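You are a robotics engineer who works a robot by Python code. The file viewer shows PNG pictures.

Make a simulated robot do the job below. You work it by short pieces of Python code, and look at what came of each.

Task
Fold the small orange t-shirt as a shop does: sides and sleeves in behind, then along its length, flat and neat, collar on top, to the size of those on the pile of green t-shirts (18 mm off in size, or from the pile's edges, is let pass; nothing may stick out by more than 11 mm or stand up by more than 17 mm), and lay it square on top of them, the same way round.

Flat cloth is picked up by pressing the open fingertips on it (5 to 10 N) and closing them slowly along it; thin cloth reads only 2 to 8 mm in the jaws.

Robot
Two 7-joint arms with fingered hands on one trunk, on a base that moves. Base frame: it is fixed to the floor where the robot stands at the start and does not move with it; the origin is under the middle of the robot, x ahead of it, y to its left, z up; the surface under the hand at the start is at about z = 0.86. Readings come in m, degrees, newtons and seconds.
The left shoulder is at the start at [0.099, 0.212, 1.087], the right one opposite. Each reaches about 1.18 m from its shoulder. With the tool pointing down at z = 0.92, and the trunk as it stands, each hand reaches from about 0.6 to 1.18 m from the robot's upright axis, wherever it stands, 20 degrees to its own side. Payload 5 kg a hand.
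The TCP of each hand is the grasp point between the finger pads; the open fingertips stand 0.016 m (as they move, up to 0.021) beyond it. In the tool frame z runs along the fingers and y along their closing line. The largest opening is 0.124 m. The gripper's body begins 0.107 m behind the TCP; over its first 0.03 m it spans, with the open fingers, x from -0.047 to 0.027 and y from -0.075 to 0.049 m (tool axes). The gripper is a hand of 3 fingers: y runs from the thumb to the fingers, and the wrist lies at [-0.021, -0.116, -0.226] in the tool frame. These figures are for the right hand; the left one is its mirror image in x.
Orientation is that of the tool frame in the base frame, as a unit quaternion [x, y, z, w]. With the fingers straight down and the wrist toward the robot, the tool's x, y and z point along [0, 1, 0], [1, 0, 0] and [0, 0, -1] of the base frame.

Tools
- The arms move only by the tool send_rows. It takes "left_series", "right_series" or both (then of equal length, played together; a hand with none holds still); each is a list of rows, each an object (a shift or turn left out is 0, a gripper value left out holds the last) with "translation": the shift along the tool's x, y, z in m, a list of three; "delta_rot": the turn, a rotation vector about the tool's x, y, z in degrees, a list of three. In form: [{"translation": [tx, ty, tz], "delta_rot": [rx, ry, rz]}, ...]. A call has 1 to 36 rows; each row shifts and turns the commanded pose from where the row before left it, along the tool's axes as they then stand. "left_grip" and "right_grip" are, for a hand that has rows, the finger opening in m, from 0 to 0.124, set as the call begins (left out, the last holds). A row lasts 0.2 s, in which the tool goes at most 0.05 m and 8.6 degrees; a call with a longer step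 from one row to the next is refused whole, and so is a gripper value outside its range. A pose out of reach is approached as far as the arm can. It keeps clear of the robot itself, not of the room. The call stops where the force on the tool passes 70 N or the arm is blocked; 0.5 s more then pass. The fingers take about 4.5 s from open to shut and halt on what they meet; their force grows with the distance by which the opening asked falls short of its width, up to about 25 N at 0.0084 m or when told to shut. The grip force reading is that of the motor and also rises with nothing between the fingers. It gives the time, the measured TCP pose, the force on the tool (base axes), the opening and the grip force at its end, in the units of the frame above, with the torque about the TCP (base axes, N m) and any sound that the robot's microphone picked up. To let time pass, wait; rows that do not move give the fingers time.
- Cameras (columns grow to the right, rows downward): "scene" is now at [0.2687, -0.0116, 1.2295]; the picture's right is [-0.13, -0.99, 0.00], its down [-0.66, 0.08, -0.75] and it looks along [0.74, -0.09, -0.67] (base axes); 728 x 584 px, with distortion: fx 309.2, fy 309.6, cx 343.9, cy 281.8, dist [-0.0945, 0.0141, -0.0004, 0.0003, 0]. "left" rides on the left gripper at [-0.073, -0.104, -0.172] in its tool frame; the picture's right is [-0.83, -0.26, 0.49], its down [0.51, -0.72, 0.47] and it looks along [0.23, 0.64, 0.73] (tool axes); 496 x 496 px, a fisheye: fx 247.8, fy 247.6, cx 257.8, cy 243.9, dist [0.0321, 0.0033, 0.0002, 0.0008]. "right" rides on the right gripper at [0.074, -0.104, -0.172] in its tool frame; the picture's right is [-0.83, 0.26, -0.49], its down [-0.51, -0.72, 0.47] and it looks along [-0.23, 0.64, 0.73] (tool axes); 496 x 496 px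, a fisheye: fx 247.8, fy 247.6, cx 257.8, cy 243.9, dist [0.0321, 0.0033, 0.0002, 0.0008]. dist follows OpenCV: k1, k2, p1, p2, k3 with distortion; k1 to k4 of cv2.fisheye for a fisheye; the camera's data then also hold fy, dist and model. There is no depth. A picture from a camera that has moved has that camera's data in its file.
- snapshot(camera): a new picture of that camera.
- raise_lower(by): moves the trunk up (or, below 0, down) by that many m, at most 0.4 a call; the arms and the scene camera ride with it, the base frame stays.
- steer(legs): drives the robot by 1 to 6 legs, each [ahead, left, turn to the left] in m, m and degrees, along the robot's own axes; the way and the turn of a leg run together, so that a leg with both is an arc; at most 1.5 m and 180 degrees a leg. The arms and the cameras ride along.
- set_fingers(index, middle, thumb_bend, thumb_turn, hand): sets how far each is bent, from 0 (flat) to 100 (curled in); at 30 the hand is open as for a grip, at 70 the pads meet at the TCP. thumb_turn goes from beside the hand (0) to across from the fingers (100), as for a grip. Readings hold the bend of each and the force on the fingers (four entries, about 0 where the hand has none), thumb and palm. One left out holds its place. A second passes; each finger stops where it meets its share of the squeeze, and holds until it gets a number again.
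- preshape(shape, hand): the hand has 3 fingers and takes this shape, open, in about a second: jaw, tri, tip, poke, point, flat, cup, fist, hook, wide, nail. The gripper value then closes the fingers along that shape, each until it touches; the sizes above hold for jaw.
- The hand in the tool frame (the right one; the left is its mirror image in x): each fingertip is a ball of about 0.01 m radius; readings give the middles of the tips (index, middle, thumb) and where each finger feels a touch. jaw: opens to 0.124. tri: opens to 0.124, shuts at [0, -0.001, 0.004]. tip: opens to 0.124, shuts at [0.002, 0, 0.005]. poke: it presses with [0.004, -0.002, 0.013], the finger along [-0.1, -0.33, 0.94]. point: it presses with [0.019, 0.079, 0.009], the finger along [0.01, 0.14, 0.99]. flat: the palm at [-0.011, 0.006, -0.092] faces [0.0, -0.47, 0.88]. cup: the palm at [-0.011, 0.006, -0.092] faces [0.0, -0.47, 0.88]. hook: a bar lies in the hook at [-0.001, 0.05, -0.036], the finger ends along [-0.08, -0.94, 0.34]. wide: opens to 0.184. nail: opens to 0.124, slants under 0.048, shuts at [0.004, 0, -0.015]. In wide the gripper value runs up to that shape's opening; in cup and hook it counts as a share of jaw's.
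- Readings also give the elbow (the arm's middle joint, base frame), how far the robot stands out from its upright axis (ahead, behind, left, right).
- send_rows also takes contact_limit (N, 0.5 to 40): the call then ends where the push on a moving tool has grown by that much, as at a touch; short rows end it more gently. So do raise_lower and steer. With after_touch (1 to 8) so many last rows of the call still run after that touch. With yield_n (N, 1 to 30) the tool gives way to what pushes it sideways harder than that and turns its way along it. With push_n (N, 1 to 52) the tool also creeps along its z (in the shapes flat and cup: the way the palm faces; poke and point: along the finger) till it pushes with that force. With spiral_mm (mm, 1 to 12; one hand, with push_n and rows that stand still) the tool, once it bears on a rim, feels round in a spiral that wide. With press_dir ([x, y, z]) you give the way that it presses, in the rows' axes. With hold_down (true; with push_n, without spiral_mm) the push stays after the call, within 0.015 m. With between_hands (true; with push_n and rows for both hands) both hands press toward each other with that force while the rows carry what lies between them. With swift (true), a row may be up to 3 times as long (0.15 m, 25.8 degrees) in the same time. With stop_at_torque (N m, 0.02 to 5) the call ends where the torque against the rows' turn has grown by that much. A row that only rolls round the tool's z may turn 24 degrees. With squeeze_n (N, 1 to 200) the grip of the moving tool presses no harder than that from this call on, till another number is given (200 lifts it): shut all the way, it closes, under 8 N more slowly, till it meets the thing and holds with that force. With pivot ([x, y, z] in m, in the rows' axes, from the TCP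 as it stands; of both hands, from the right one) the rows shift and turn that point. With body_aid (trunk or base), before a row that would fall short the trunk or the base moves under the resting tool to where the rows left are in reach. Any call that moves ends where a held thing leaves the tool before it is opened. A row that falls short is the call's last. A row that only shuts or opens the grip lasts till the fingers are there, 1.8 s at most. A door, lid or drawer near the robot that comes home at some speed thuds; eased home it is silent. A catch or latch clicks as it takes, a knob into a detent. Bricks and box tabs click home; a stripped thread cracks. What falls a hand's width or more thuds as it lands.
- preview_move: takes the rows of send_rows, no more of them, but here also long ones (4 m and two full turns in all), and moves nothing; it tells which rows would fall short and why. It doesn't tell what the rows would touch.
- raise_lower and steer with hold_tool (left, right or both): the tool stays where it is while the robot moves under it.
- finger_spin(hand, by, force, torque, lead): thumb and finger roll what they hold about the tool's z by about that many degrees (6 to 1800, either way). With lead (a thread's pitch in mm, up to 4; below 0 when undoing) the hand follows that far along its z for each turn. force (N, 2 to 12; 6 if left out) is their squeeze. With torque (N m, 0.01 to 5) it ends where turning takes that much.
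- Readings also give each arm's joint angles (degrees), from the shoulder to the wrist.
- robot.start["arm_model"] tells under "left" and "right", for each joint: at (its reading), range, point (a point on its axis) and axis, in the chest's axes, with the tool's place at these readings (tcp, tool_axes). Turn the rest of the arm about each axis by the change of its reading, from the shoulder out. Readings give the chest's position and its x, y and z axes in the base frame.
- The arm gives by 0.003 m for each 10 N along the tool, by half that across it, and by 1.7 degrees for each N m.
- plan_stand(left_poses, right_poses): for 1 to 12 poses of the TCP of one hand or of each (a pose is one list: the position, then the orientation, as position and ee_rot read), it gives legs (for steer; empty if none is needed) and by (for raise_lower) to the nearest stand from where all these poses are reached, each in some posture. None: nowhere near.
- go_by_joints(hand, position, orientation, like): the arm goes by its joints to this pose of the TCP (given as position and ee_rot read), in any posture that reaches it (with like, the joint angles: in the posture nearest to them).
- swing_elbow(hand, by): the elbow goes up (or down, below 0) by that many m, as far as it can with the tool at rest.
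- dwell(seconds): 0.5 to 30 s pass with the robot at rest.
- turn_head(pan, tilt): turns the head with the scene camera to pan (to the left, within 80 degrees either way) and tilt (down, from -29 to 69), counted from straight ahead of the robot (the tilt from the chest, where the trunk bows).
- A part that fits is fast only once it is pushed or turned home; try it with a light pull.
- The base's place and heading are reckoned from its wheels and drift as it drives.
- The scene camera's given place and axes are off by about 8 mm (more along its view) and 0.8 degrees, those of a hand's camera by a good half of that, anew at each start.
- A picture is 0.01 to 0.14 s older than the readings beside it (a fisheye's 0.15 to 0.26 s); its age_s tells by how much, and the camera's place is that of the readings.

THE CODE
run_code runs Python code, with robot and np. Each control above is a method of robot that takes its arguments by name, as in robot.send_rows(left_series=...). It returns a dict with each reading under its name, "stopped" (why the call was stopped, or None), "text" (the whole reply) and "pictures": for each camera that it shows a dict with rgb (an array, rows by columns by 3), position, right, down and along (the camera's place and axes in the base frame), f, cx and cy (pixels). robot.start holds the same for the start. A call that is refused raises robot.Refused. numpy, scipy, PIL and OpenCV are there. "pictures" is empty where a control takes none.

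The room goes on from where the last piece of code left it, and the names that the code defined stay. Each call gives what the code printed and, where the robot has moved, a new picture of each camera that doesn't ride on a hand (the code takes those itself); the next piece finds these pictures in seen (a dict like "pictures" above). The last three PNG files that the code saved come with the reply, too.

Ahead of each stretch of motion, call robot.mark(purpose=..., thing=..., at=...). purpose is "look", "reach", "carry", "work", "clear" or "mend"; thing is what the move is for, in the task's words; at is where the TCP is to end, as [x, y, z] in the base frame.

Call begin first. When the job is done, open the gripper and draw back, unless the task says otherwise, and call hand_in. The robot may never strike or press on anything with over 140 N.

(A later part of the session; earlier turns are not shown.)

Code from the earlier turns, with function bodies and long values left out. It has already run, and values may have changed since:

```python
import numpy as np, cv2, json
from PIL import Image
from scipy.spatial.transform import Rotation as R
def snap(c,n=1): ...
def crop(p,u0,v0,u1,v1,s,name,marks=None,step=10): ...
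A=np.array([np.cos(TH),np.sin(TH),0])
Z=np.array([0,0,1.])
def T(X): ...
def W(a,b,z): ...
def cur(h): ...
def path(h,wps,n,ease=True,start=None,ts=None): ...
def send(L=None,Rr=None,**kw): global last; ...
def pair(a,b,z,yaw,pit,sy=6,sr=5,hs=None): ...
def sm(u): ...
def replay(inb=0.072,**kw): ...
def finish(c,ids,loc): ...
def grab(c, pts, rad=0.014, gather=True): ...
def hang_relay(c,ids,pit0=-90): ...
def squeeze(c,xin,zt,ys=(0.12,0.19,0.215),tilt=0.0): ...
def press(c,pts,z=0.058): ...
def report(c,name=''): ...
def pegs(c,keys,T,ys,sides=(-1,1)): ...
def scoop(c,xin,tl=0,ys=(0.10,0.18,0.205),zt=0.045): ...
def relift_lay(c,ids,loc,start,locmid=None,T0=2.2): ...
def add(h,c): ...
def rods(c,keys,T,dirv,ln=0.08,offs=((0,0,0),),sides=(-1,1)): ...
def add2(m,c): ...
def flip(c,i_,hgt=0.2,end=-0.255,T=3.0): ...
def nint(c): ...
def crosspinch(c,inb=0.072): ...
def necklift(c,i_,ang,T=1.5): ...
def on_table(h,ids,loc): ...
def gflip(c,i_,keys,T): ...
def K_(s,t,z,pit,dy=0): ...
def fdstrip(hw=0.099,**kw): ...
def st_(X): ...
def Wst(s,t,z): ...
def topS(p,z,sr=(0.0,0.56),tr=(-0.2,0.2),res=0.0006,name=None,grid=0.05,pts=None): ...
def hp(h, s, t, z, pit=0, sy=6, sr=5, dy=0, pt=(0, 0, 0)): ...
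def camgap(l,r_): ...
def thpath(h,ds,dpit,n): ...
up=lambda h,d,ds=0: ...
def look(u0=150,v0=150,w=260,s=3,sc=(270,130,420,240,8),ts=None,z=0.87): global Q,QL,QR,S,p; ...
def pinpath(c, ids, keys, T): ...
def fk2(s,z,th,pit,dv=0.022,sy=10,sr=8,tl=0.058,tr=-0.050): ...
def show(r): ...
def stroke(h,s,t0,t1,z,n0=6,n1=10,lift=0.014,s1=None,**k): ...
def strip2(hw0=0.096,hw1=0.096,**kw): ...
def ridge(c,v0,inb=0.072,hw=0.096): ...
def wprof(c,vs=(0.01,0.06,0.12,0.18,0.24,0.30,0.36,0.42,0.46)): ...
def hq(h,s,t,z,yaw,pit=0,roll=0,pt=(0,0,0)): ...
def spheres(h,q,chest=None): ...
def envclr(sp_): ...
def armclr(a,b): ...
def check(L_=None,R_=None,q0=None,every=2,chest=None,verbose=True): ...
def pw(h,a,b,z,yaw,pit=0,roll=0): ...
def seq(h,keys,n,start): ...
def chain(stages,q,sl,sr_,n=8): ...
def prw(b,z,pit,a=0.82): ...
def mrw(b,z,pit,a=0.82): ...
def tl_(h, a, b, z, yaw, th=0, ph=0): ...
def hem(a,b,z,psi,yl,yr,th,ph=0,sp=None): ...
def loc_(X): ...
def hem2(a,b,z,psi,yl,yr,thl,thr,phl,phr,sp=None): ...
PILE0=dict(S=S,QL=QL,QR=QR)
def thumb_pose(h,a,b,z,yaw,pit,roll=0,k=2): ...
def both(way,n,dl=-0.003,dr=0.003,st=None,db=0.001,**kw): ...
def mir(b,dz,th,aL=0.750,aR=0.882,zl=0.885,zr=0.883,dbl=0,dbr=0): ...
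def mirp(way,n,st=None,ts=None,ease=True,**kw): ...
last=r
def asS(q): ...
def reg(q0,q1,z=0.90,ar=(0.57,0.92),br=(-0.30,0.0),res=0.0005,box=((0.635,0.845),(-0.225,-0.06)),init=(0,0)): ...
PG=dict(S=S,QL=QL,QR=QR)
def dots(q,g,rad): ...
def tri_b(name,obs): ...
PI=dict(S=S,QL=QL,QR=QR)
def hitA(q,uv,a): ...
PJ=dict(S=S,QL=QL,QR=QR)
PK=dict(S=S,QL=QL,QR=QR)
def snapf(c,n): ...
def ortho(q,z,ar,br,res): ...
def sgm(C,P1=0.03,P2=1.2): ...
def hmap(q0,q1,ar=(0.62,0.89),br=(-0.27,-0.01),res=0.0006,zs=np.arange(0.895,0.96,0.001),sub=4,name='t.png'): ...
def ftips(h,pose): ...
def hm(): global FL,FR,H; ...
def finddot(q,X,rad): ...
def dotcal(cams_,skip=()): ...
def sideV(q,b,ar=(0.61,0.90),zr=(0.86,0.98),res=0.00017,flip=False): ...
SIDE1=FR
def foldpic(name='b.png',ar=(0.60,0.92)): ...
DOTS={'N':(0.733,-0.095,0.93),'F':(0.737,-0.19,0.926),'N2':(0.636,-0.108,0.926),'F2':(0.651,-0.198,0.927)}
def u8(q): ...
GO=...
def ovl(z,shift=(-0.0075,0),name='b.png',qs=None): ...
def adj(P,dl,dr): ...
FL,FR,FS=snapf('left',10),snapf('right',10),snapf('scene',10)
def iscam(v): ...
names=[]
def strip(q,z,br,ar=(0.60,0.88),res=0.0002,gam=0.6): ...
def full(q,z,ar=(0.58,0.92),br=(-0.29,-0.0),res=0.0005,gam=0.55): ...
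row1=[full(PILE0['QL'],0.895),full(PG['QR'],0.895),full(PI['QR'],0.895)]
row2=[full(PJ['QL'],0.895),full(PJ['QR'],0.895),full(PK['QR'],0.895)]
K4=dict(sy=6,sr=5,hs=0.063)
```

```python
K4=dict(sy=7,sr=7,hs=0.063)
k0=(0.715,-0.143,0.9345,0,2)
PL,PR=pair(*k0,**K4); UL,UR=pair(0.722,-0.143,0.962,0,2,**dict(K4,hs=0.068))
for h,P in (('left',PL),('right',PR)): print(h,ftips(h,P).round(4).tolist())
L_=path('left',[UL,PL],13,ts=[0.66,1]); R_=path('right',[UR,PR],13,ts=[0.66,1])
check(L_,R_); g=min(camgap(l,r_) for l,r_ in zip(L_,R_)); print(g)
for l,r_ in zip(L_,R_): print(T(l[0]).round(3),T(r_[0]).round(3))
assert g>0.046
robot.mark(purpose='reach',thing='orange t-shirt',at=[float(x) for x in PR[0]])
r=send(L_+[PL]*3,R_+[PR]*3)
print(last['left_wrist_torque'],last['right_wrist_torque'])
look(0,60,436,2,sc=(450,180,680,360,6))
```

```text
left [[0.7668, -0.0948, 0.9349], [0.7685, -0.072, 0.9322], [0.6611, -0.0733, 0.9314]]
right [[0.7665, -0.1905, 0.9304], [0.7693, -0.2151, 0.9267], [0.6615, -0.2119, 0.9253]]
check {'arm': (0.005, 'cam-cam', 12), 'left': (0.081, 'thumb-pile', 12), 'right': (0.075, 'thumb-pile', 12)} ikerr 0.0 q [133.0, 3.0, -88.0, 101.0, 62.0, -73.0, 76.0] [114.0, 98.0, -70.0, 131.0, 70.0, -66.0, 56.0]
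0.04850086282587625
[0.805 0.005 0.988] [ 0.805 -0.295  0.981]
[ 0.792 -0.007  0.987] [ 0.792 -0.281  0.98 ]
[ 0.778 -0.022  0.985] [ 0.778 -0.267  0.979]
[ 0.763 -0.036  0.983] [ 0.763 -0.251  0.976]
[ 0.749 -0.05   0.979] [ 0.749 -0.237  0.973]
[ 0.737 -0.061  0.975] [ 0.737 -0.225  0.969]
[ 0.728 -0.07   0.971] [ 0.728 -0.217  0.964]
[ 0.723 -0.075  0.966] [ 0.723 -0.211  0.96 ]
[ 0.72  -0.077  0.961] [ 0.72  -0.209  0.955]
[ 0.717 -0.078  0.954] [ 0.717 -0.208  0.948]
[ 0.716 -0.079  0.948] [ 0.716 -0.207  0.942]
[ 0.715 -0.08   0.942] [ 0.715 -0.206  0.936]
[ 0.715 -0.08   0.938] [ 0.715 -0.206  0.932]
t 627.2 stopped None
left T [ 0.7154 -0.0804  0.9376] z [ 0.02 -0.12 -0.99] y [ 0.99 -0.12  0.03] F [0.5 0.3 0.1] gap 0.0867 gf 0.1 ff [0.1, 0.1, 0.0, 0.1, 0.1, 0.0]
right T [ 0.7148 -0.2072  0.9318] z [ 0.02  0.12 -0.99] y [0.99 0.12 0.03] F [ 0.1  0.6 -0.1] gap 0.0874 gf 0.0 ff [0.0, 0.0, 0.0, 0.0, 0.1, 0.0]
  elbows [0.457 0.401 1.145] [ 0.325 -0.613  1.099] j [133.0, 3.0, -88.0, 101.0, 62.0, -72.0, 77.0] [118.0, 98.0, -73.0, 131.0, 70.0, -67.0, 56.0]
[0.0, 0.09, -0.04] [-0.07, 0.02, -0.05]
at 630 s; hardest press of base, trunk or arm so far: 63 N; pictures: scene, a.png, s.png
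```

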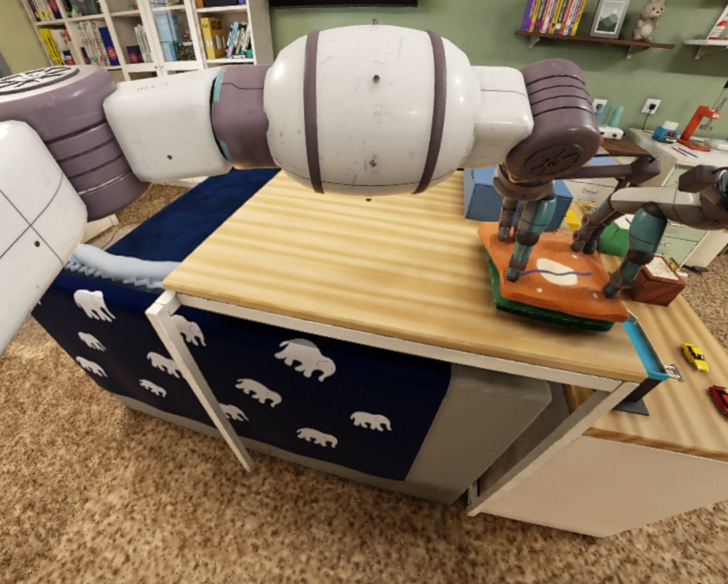

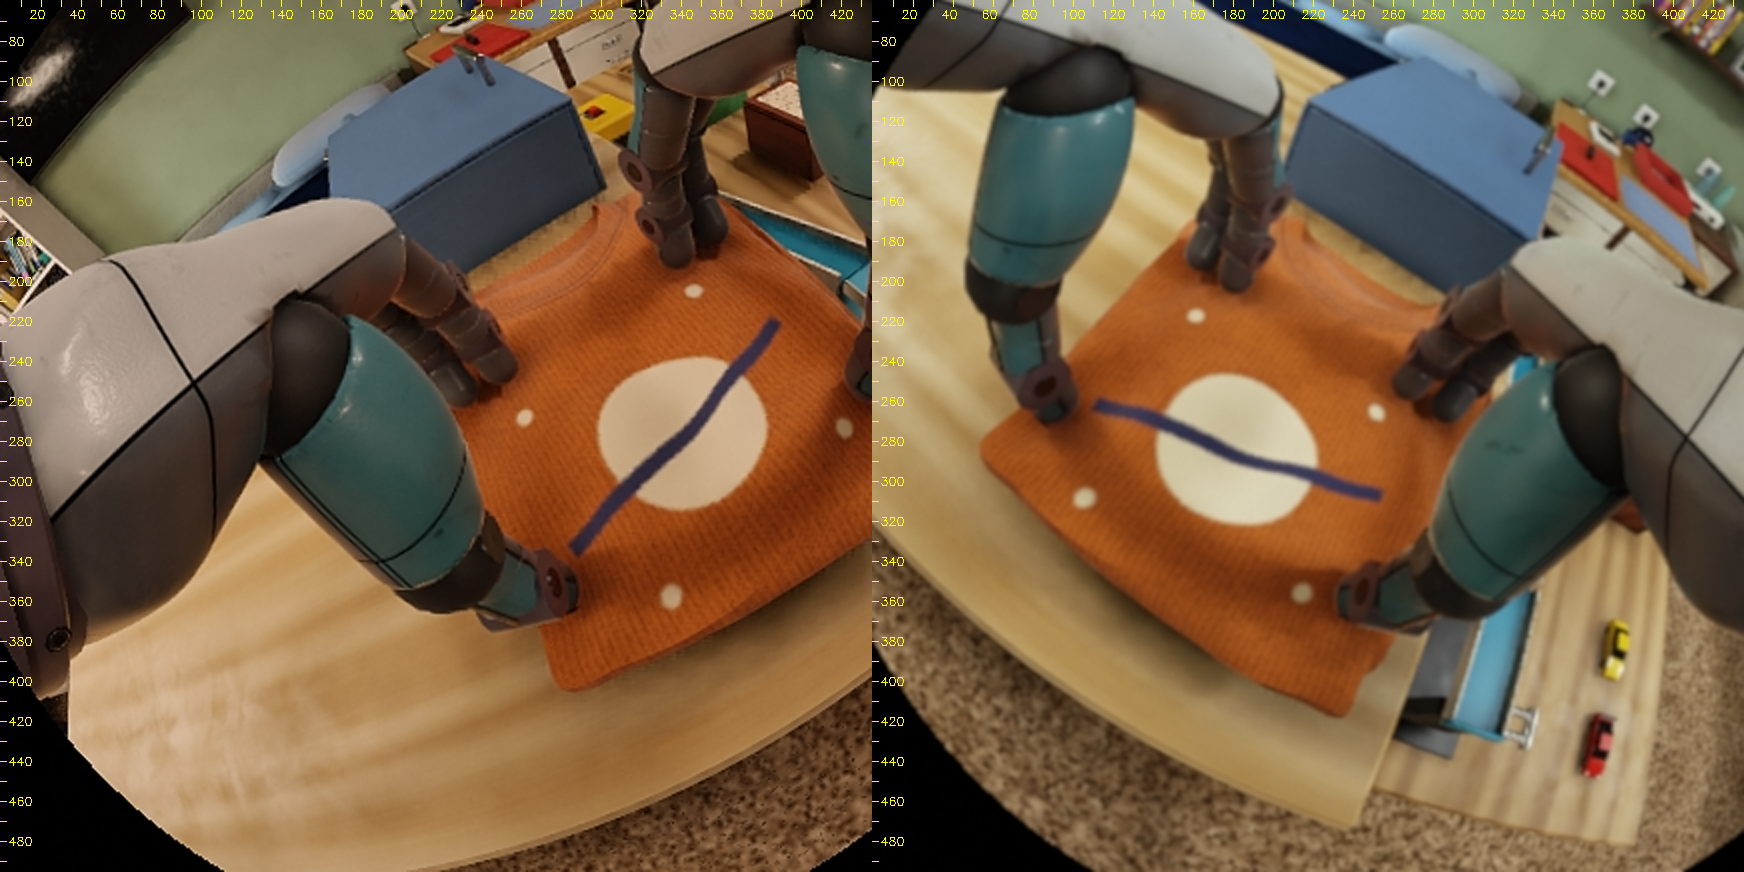

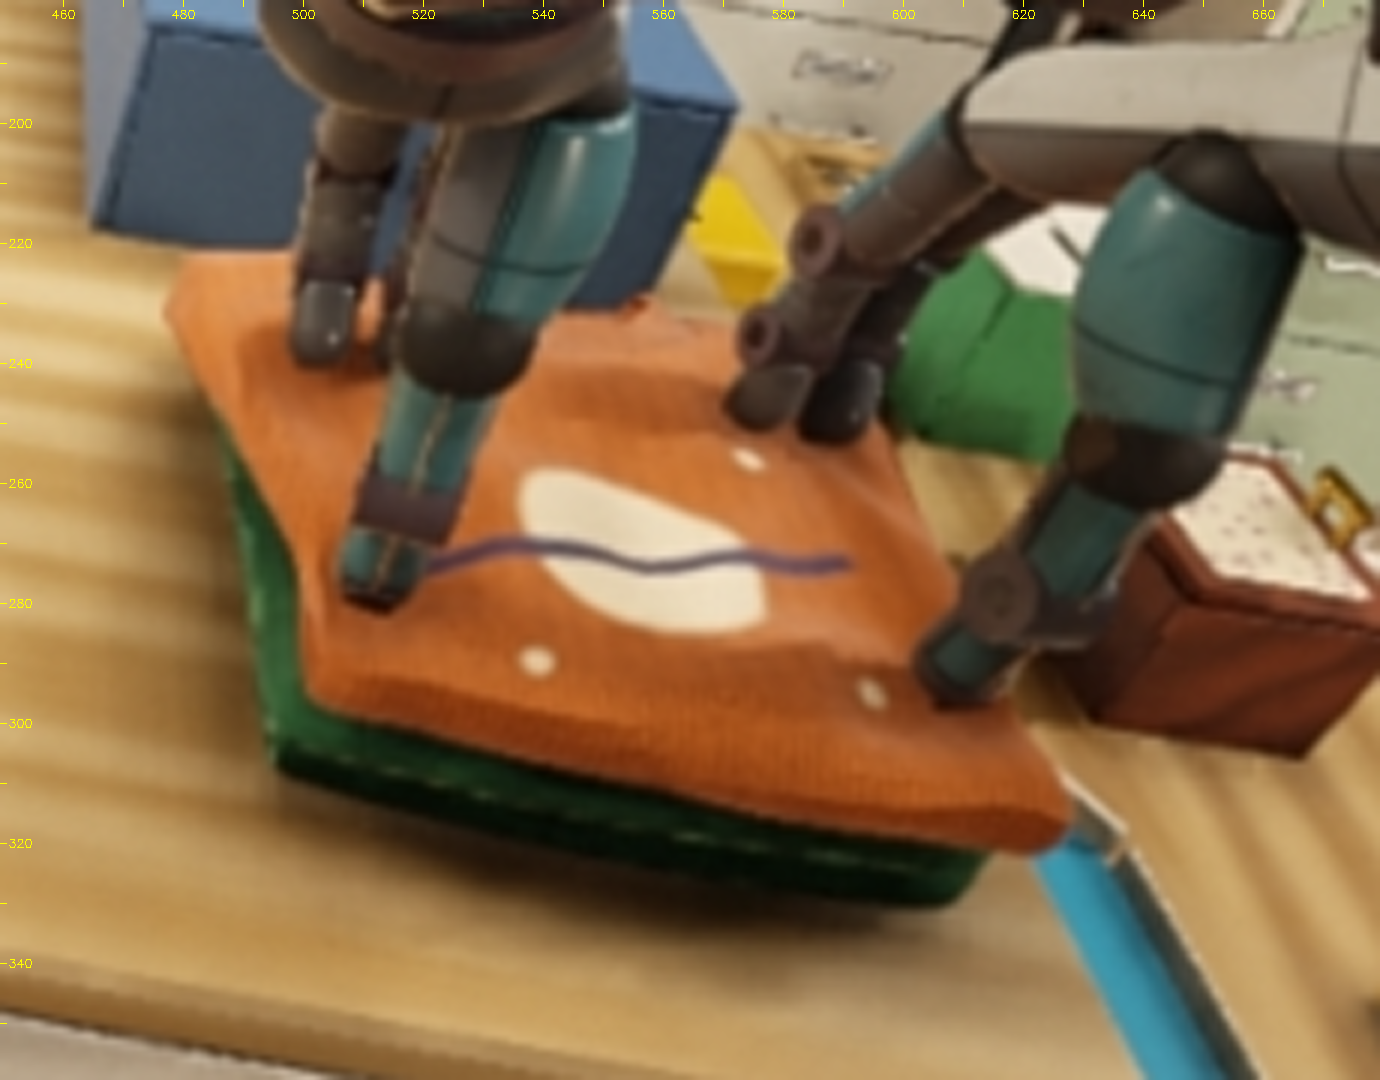

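```python
P0=adj(pair(0.715,-0.143,0.9345,0,2,**K4),-0.0055,-0.004)
robot.mark(purpose='work',thing='orange t-shirt',at=[float(x) for x in W(0.726,-0.214,0.927)])
r=send(path('left',[P0[0]],2)+[P0[0]]*3,path('right',[P0[1]],2)+[P0[1]]*3)
print(last['left_wrist_torque'],last['right_wrist_torque'])
```

```text
t 631.3 stopped None
left T [ 0.7153 -0.0793  0.9318] z [ 0.02 -0.13 -0.99] y [ 0.99 -0.12  0.04] F [0.2 0.4 0.2] gap 0.0848 gf 0.1 ff [0.0, 0.0, 0.0, 0.0, 0.1, 0.1]
right T [ 0.7144 -0.2061  0.9276] z [ 0.02  0.13 -0.99] y [0.99 0.13 0.03] F [0.3 0.3 0.4] gap 0.0874 gf 0.0 ff [0.1, 0.1, 0.1, 0.0, 0.1, 0.0]
  elbows [0.457 0.404 1.139] [ 0.323 -0.614  1.099] j [133.0, 3.0, -88.0, 101.0, 61.0, -72.0, 77.0] [118.0, 98.0, -73.0, 131.0, 70.0, -66.0, 55.0]
[-0.08, 0.03, -0.04] [-0.07, 0.05, -0.05]
at 631 s; hardest press of base, trunk or arm so far: 63 N; pictures: scene
```

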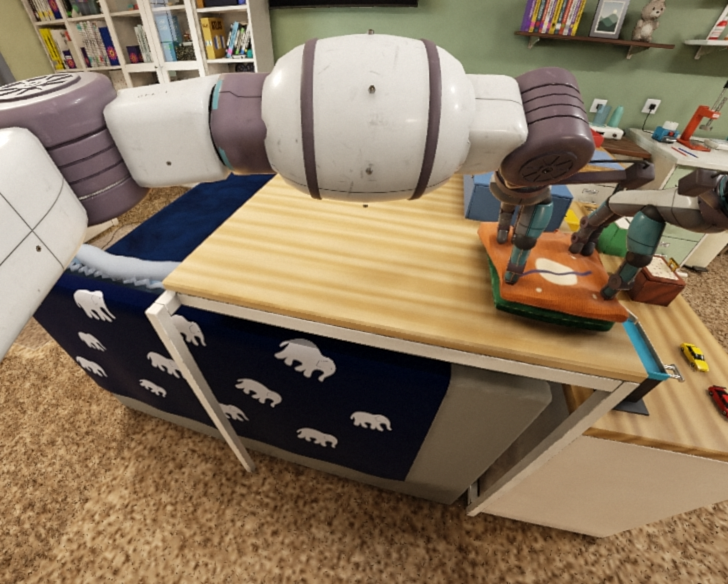

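```python
Pa=adj(pair(0.715,-0.143,0.9345,0,2,**K4),-0.007,-0.0055)
P1=adj(pair(0.725,-0.150,0.9345,1.8,2,**K4),-0.007,-0.0055)
for h,a_,b_ in zip(('left','right'),Pa,P1): print(h,(ftips(h,b_)-ftips(h,a_)).round(4).tolist())
L_=path('left',[Pa[0]],1)+path('left',[P1[0]],8,start=Pa[0])+[P1[0]]*2
R_=path('right',[Pa[1]],1)+path('right',[P1[1]],8,start=Pa[1])+[P1[1]]*2
r=send(L_,R_)
look(0,60,436,2,sc=(450,180,680,360,6))
FL,FR,FS=snapf('left',6),snapf('right',6),snapf('scene',6)
for k in DOTS: DOTS[k]=tuple(np.array(DOTS[k])+[0.008,-0.005,-0.002])
dotcal(dict(S=FS,L=FL,R=FR)); ovl(0.918)
```

```text
left [[0.0085, -0.0054, 0.0], [0.0077, -0.0054, 0.0], [0.0078, -0.0087, 0.0]]
right [[0.0115, -0.0054, 0.0], [0.0122, -0.0053, 0.0], [0.0122, -0.0086, 0.0]]
t 635.9 stopped None
left T [ 0.7222 -0.0871  0.9309] z [ 0.03 -0.12 -0.99] y [ 0.99 -0.1   0.04] F [0.1 0.6 0.3] gap 0.0854 gf 0.0 ff [0.1, 0.0, 0.0, 0.0, 0.0, 0.0]
right T [ 0.7267 -0.2125  0.9266] z [ 0.02  0.12 -0.99] y [0.99 0.15 0.03] F [0.1 0.7 0.2] gap 0.0794 gf 2.8 ff [0.1, 0.0, 0.0, 0.0, 0.0, 0.0]
  elbows [0.461 0.391 1.14 ] [ 0.326 -0.612  1.099] j [133.0, 1.0, -88.0, 99.0, 61.0, -73.0, 78.0] [117.0, 98.0, -73.0, 129.0, 71.0, -65.0, 52.0]
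N [ 0.7408 -0.0964  0.928 ] h 24.0 {'S': [-0.0, -0.6], 'L': [-0.7, 1.0], 'R': [0.8, 1.2]}
F [ 0.7468 -0.1904  0.9296] h 25.6 {'S': [0.3, -0.1], 'L': [-0.9, 0.7], 'R': [0.5, 0.5]}
N2 [ 0.6442 -0.1097  0.9328] h 28.8 {'S': [0.6, 0.2], 'L': [-2.1, 0.8], 'R': [0.9, 0.6]}
F2 [ 0.6616 -0.199   0.9213] h 17.3 {'S': [0.6, -0.0], 'L': [-1.3, 1.0], 'R': [0.6, 0.2]}
{'S': array([-0.36,  0.15]), 'L': array([ 1.25, -0.87]), 'R': array([-0.71, -0.65])}
at 636 s; hardest press of base, trunk or arm so far: 63 N; pictures: scene, a.png, s.png, b.png
```

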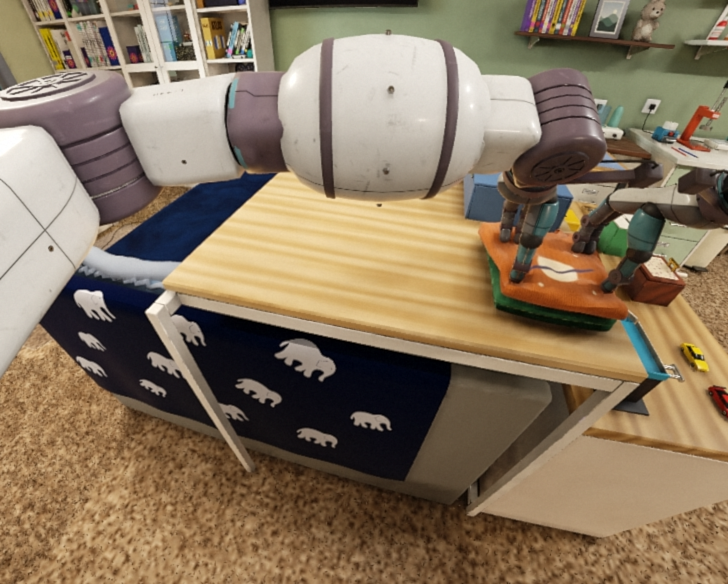

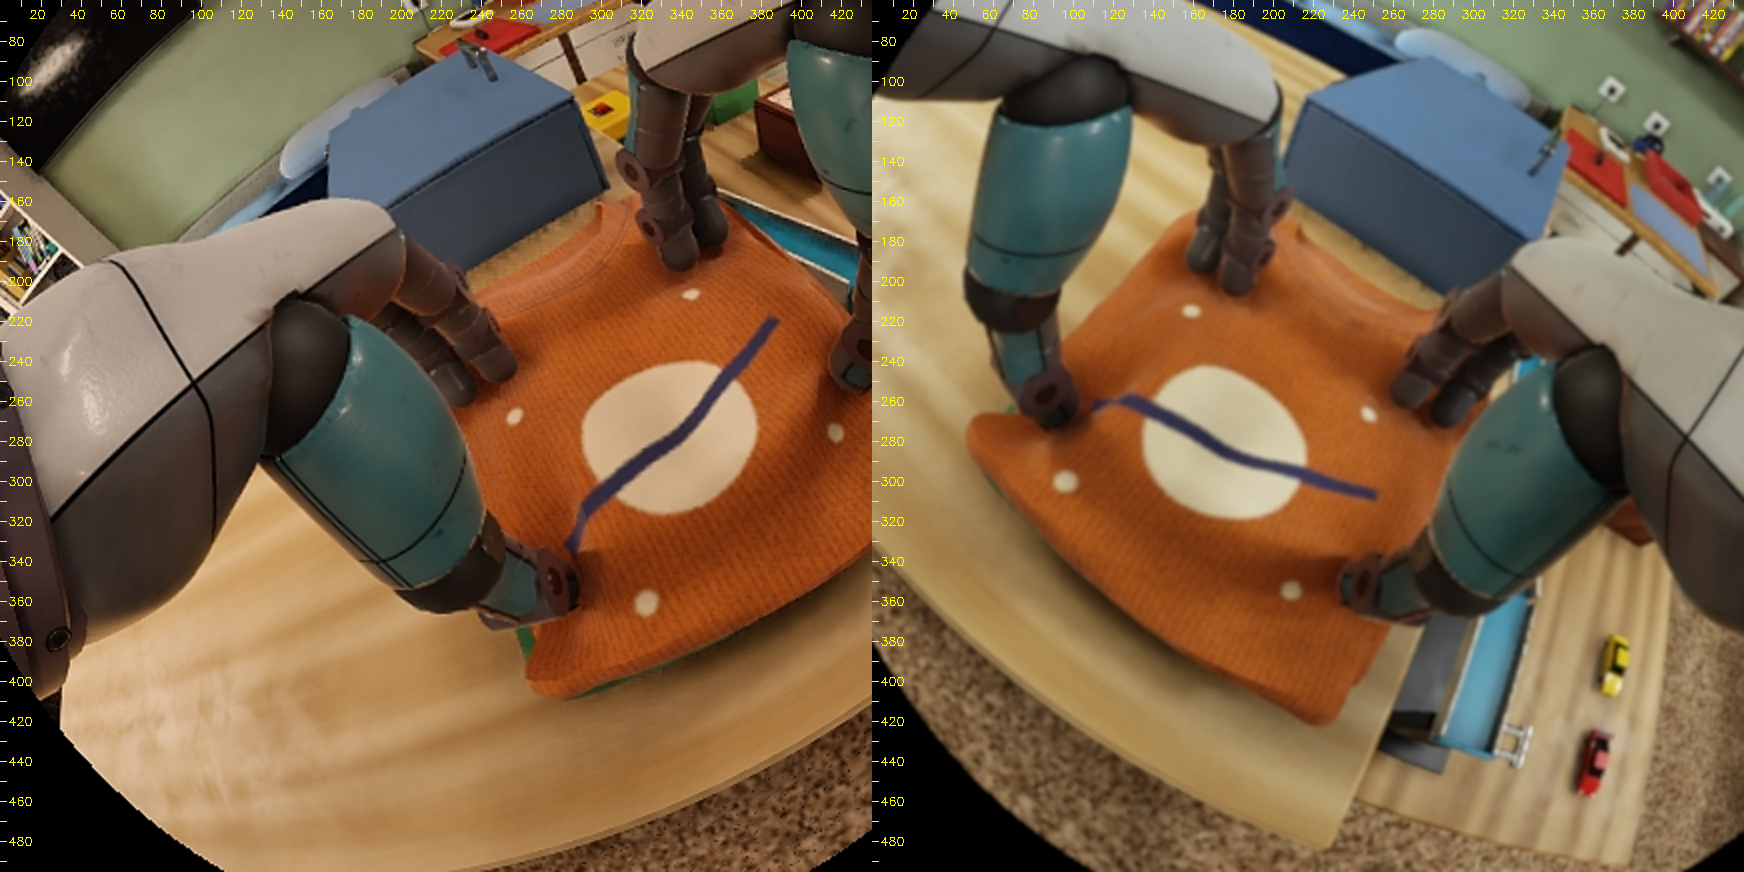

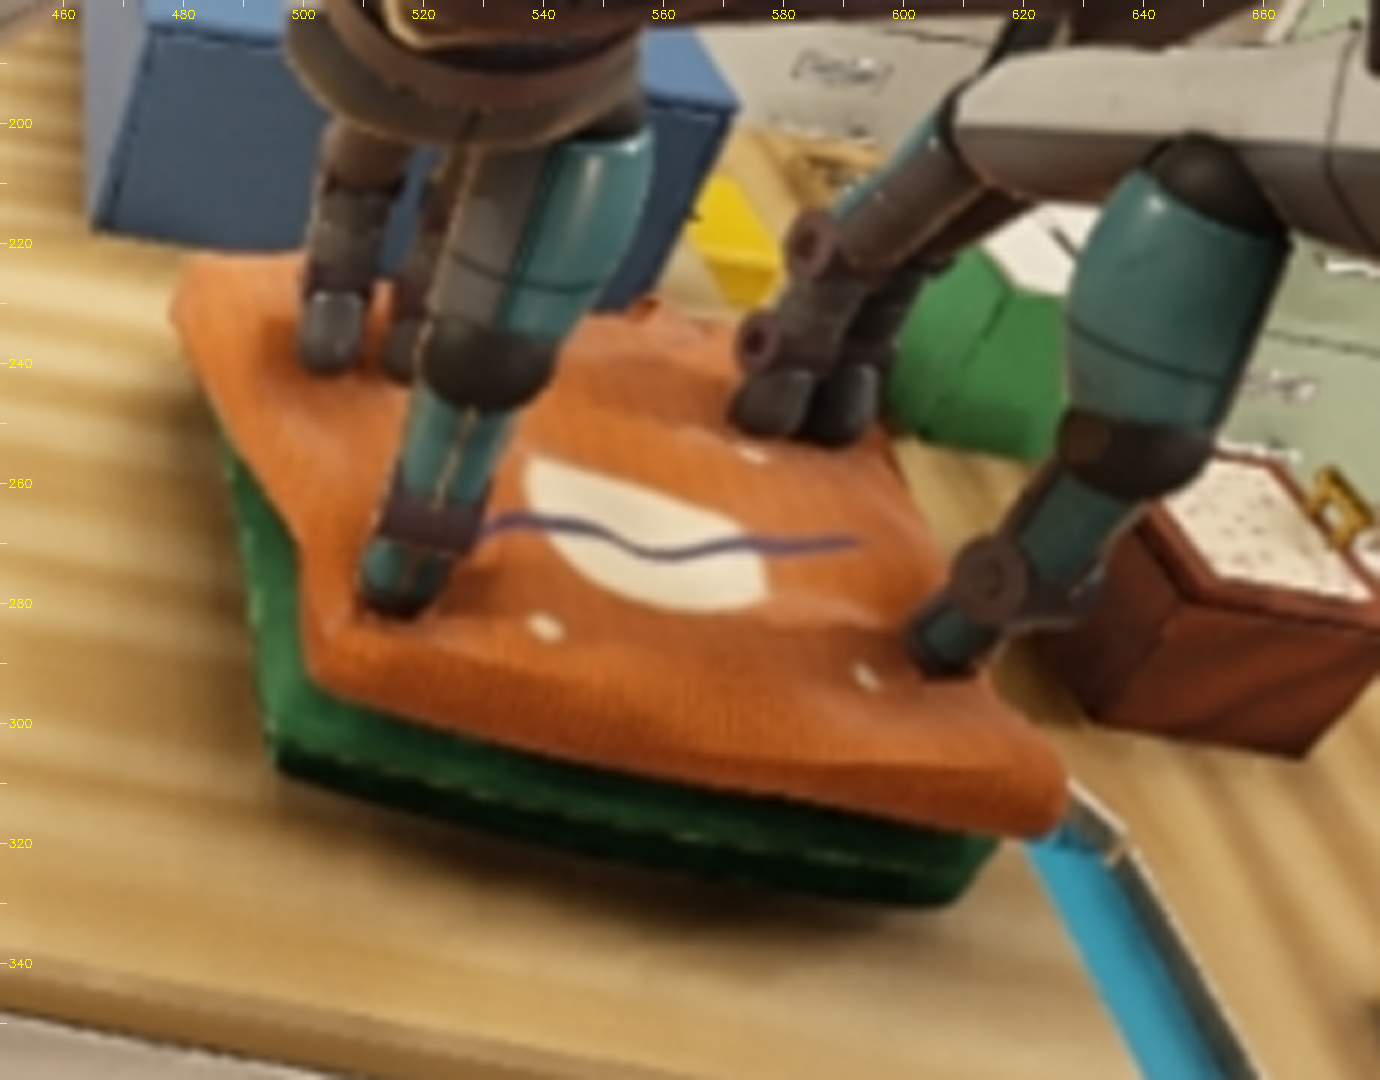

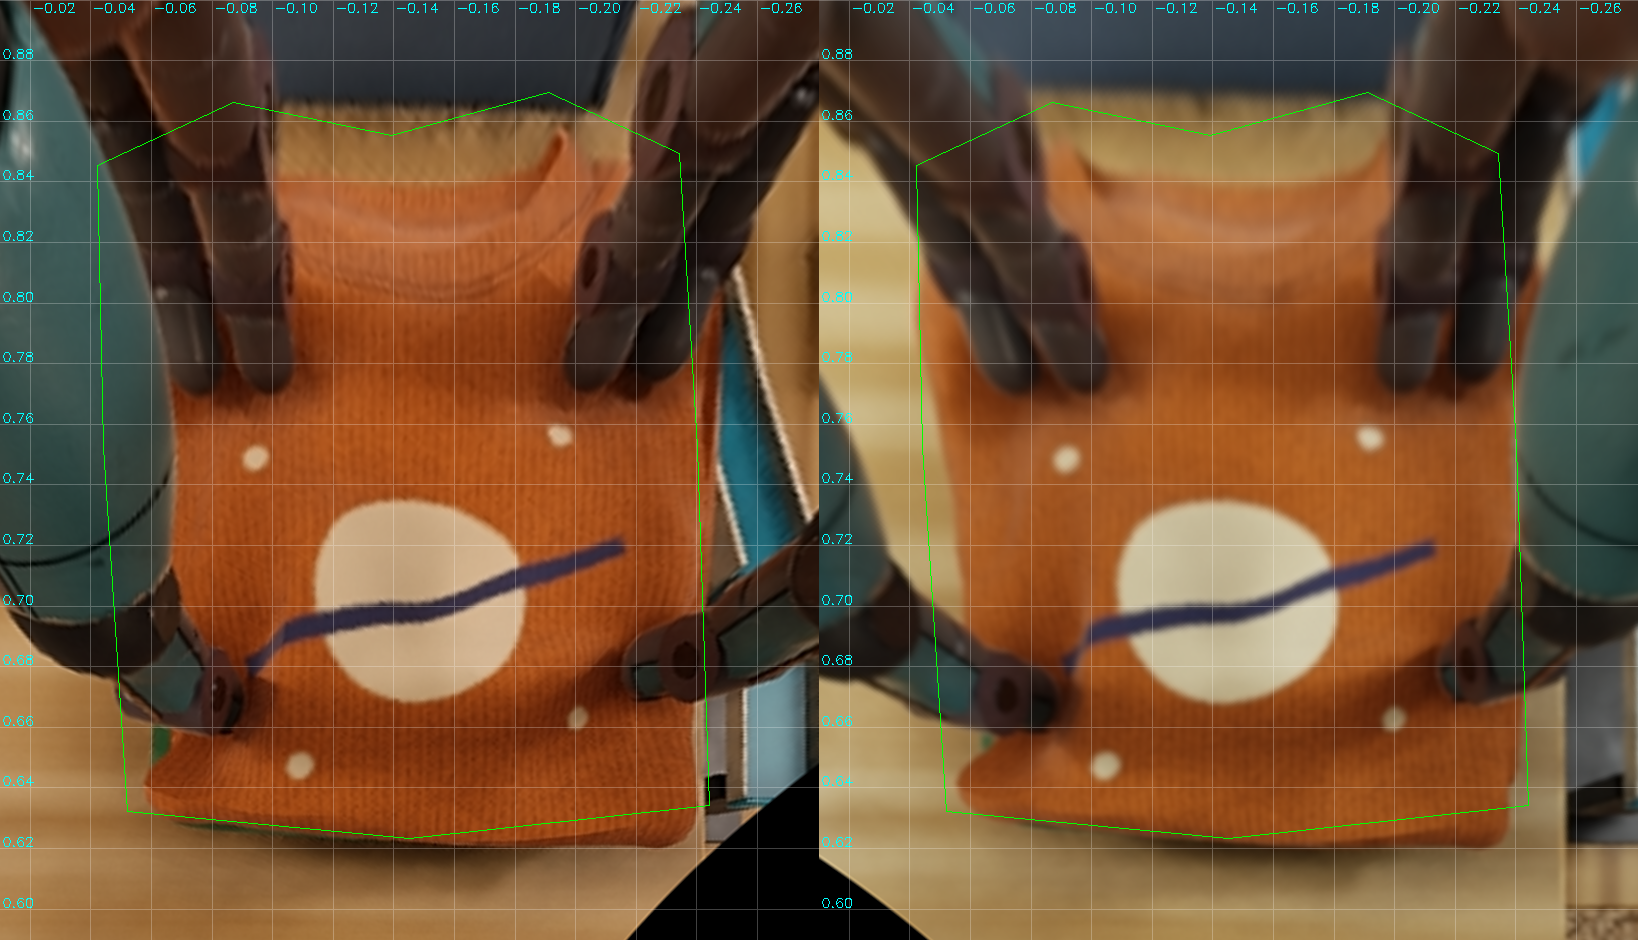

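```python
pl,rl=P1[0]; F_=W(*ftips('left',P1[0])[:2].mean(0)); Rz=R.from_rotvec([0,0,np.radians(-3.2)])
PLb=(F_+Rz.apply(pl-F_)-A*0.0015,Rz*rl); print((ftips('left',PLb)-ftips('left',P1[0])).round(4))
HL,HR=pair(0.80,-0.143,0.985,1.0,0,sy=7,sr=7,hs=0.068)
UL=(PLb[0]+Z*0.028,PLb[1]); UR=(P1[1][0]+Z*0.028,P1[1][1])
L_=path('left',[PLb],3)+path('left',[UL,HL],11,ts=[0.42,1],start=PLb)
R_=[P1[1]]*3+path('right',[UR,HR],11,ts=[0.42,1],start=P1[1])
g=min(camgap(l,r_) for l,r_ in zip(L_,R_)); print(g); assert g>0.046
r=send(L_[:3],R_[:3])
robot.mark(purpose='clear',thing='orange t-shirt',at=[float(x) for x in HR[0]])
r=send(L_[3:]+[HL],R_[3:]+[HR])
FL,FR,FS=snapf('left',10),snapf('right',10),snapf('scene',10)
for k in DOTS: DOTS[k]=tuple(np.array(DOTS[k])+[-0.002,0.001,0.002])
dotcal(dict(S=FS,L=FL,R=FR))
Hf=hmap(FL,FR,ar=(0.605,0.885)); ovl(0.918)
p=snap('scene',3); crop(p,450,180,680,360,6,'s.png')
```

```text
[[-0.0021  0.0001  0.    ]
 [-0.0009 -0.0001  0.    ]
 [-0.001   0.0059  0.    ]]
0.051498272749816394
t 637.3 stopped None
left T [ 0.7215 -0.0842  0.9306] z [ 0.01 -0.12 -0.99] y [ 0.99 -0.14  0.03] F [1.  0.2 0.2] gap 0.0851 gf 0.2 ff [0.0, 0.1, 0.1, 0.0, 0.1, 0.0]
right T [ 0.7271 -0.2134  0.9256] z [ 0.01  0.13 -0.99] y [0.99 0.16 0.03] F [0.2 0.7 0.8] gap 0.0717 gf 0.5 ff [0.1, 0.0, 0.0, 0.1, 0.0, 0.0]
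  elbows [0.46  0.398 1.136] [ 0.324 -0.613  1.1  ] j [132.0, 2.0, -88.0, 100.0, 62.0, -72.0, 75.0] [117.0, 98.0, -73.0, 129.0, 72.0, -64.0, 51.0]
t 640.3 stopped None
left T [ 0.7991 -0.0756  0.9871] z [-0.02 -0.12 -0.99] y [ 0.99 -0.11 -0.  ] F [ 0.3 -0.1 -0.3] gap 0.0867 gf 0.0 ff [0.0, 0.0, 0.0, 0.1, 0.0, 0.0]
right T [ 0.8014 -0.2104  0.9823] z [-0.01  0.12 -0.99] y [0.99 0.14 0.  ] F [ 0.   1.  -0.2] gap 0.087 gf 0.0 ff [0.1, 0.1, 0.0, 0.0, 0.1, 0.0]
  elbows [0.468 0.366 1.158] [ 0.395 -0.583  1.093] j [135.0, -2.0, -85.0, 84.0, 69.0, -71.0, 64.0] [118.0, 89.0, -66.0, 116.0, 76.0, -72.0, 46.0]
N [ 0.7376 -0.0954  0.9324] h 28.4 {'S': [0.5, 0.0], 'L': [-1.8, 0.7], 'R': [0.8, 0.7]}
F [ 0.7462 -0.1906  0.9312] h 27.2 {'S': [0.4, -0.2], 'L': [-1.3, 0.9], 'R': [0.8, 0.7]}
N2 [ 0.6415 -0.1099  0.9293] h 25.3 {'S': [0.5, -0.0], 'L': [-1.8, 0.8], 'R': [0.9, 0.7]}
F2 [ 0.6569 -0.1991  0.9246] h 20.6 {'S': [0.3, -0.2], 'L': [-1.3, 0.9], 'R': [0.9, 0.7]}
{'S': array([-0.42,  0.09]), 'L': array([ 1.58, -0.84]), 'R': array([-0.84, -0.7 ])}
at 640 s; hardest press of base, trunk or arm so far: 63 N; pictures: scene, t.png, b.png, s.png
```

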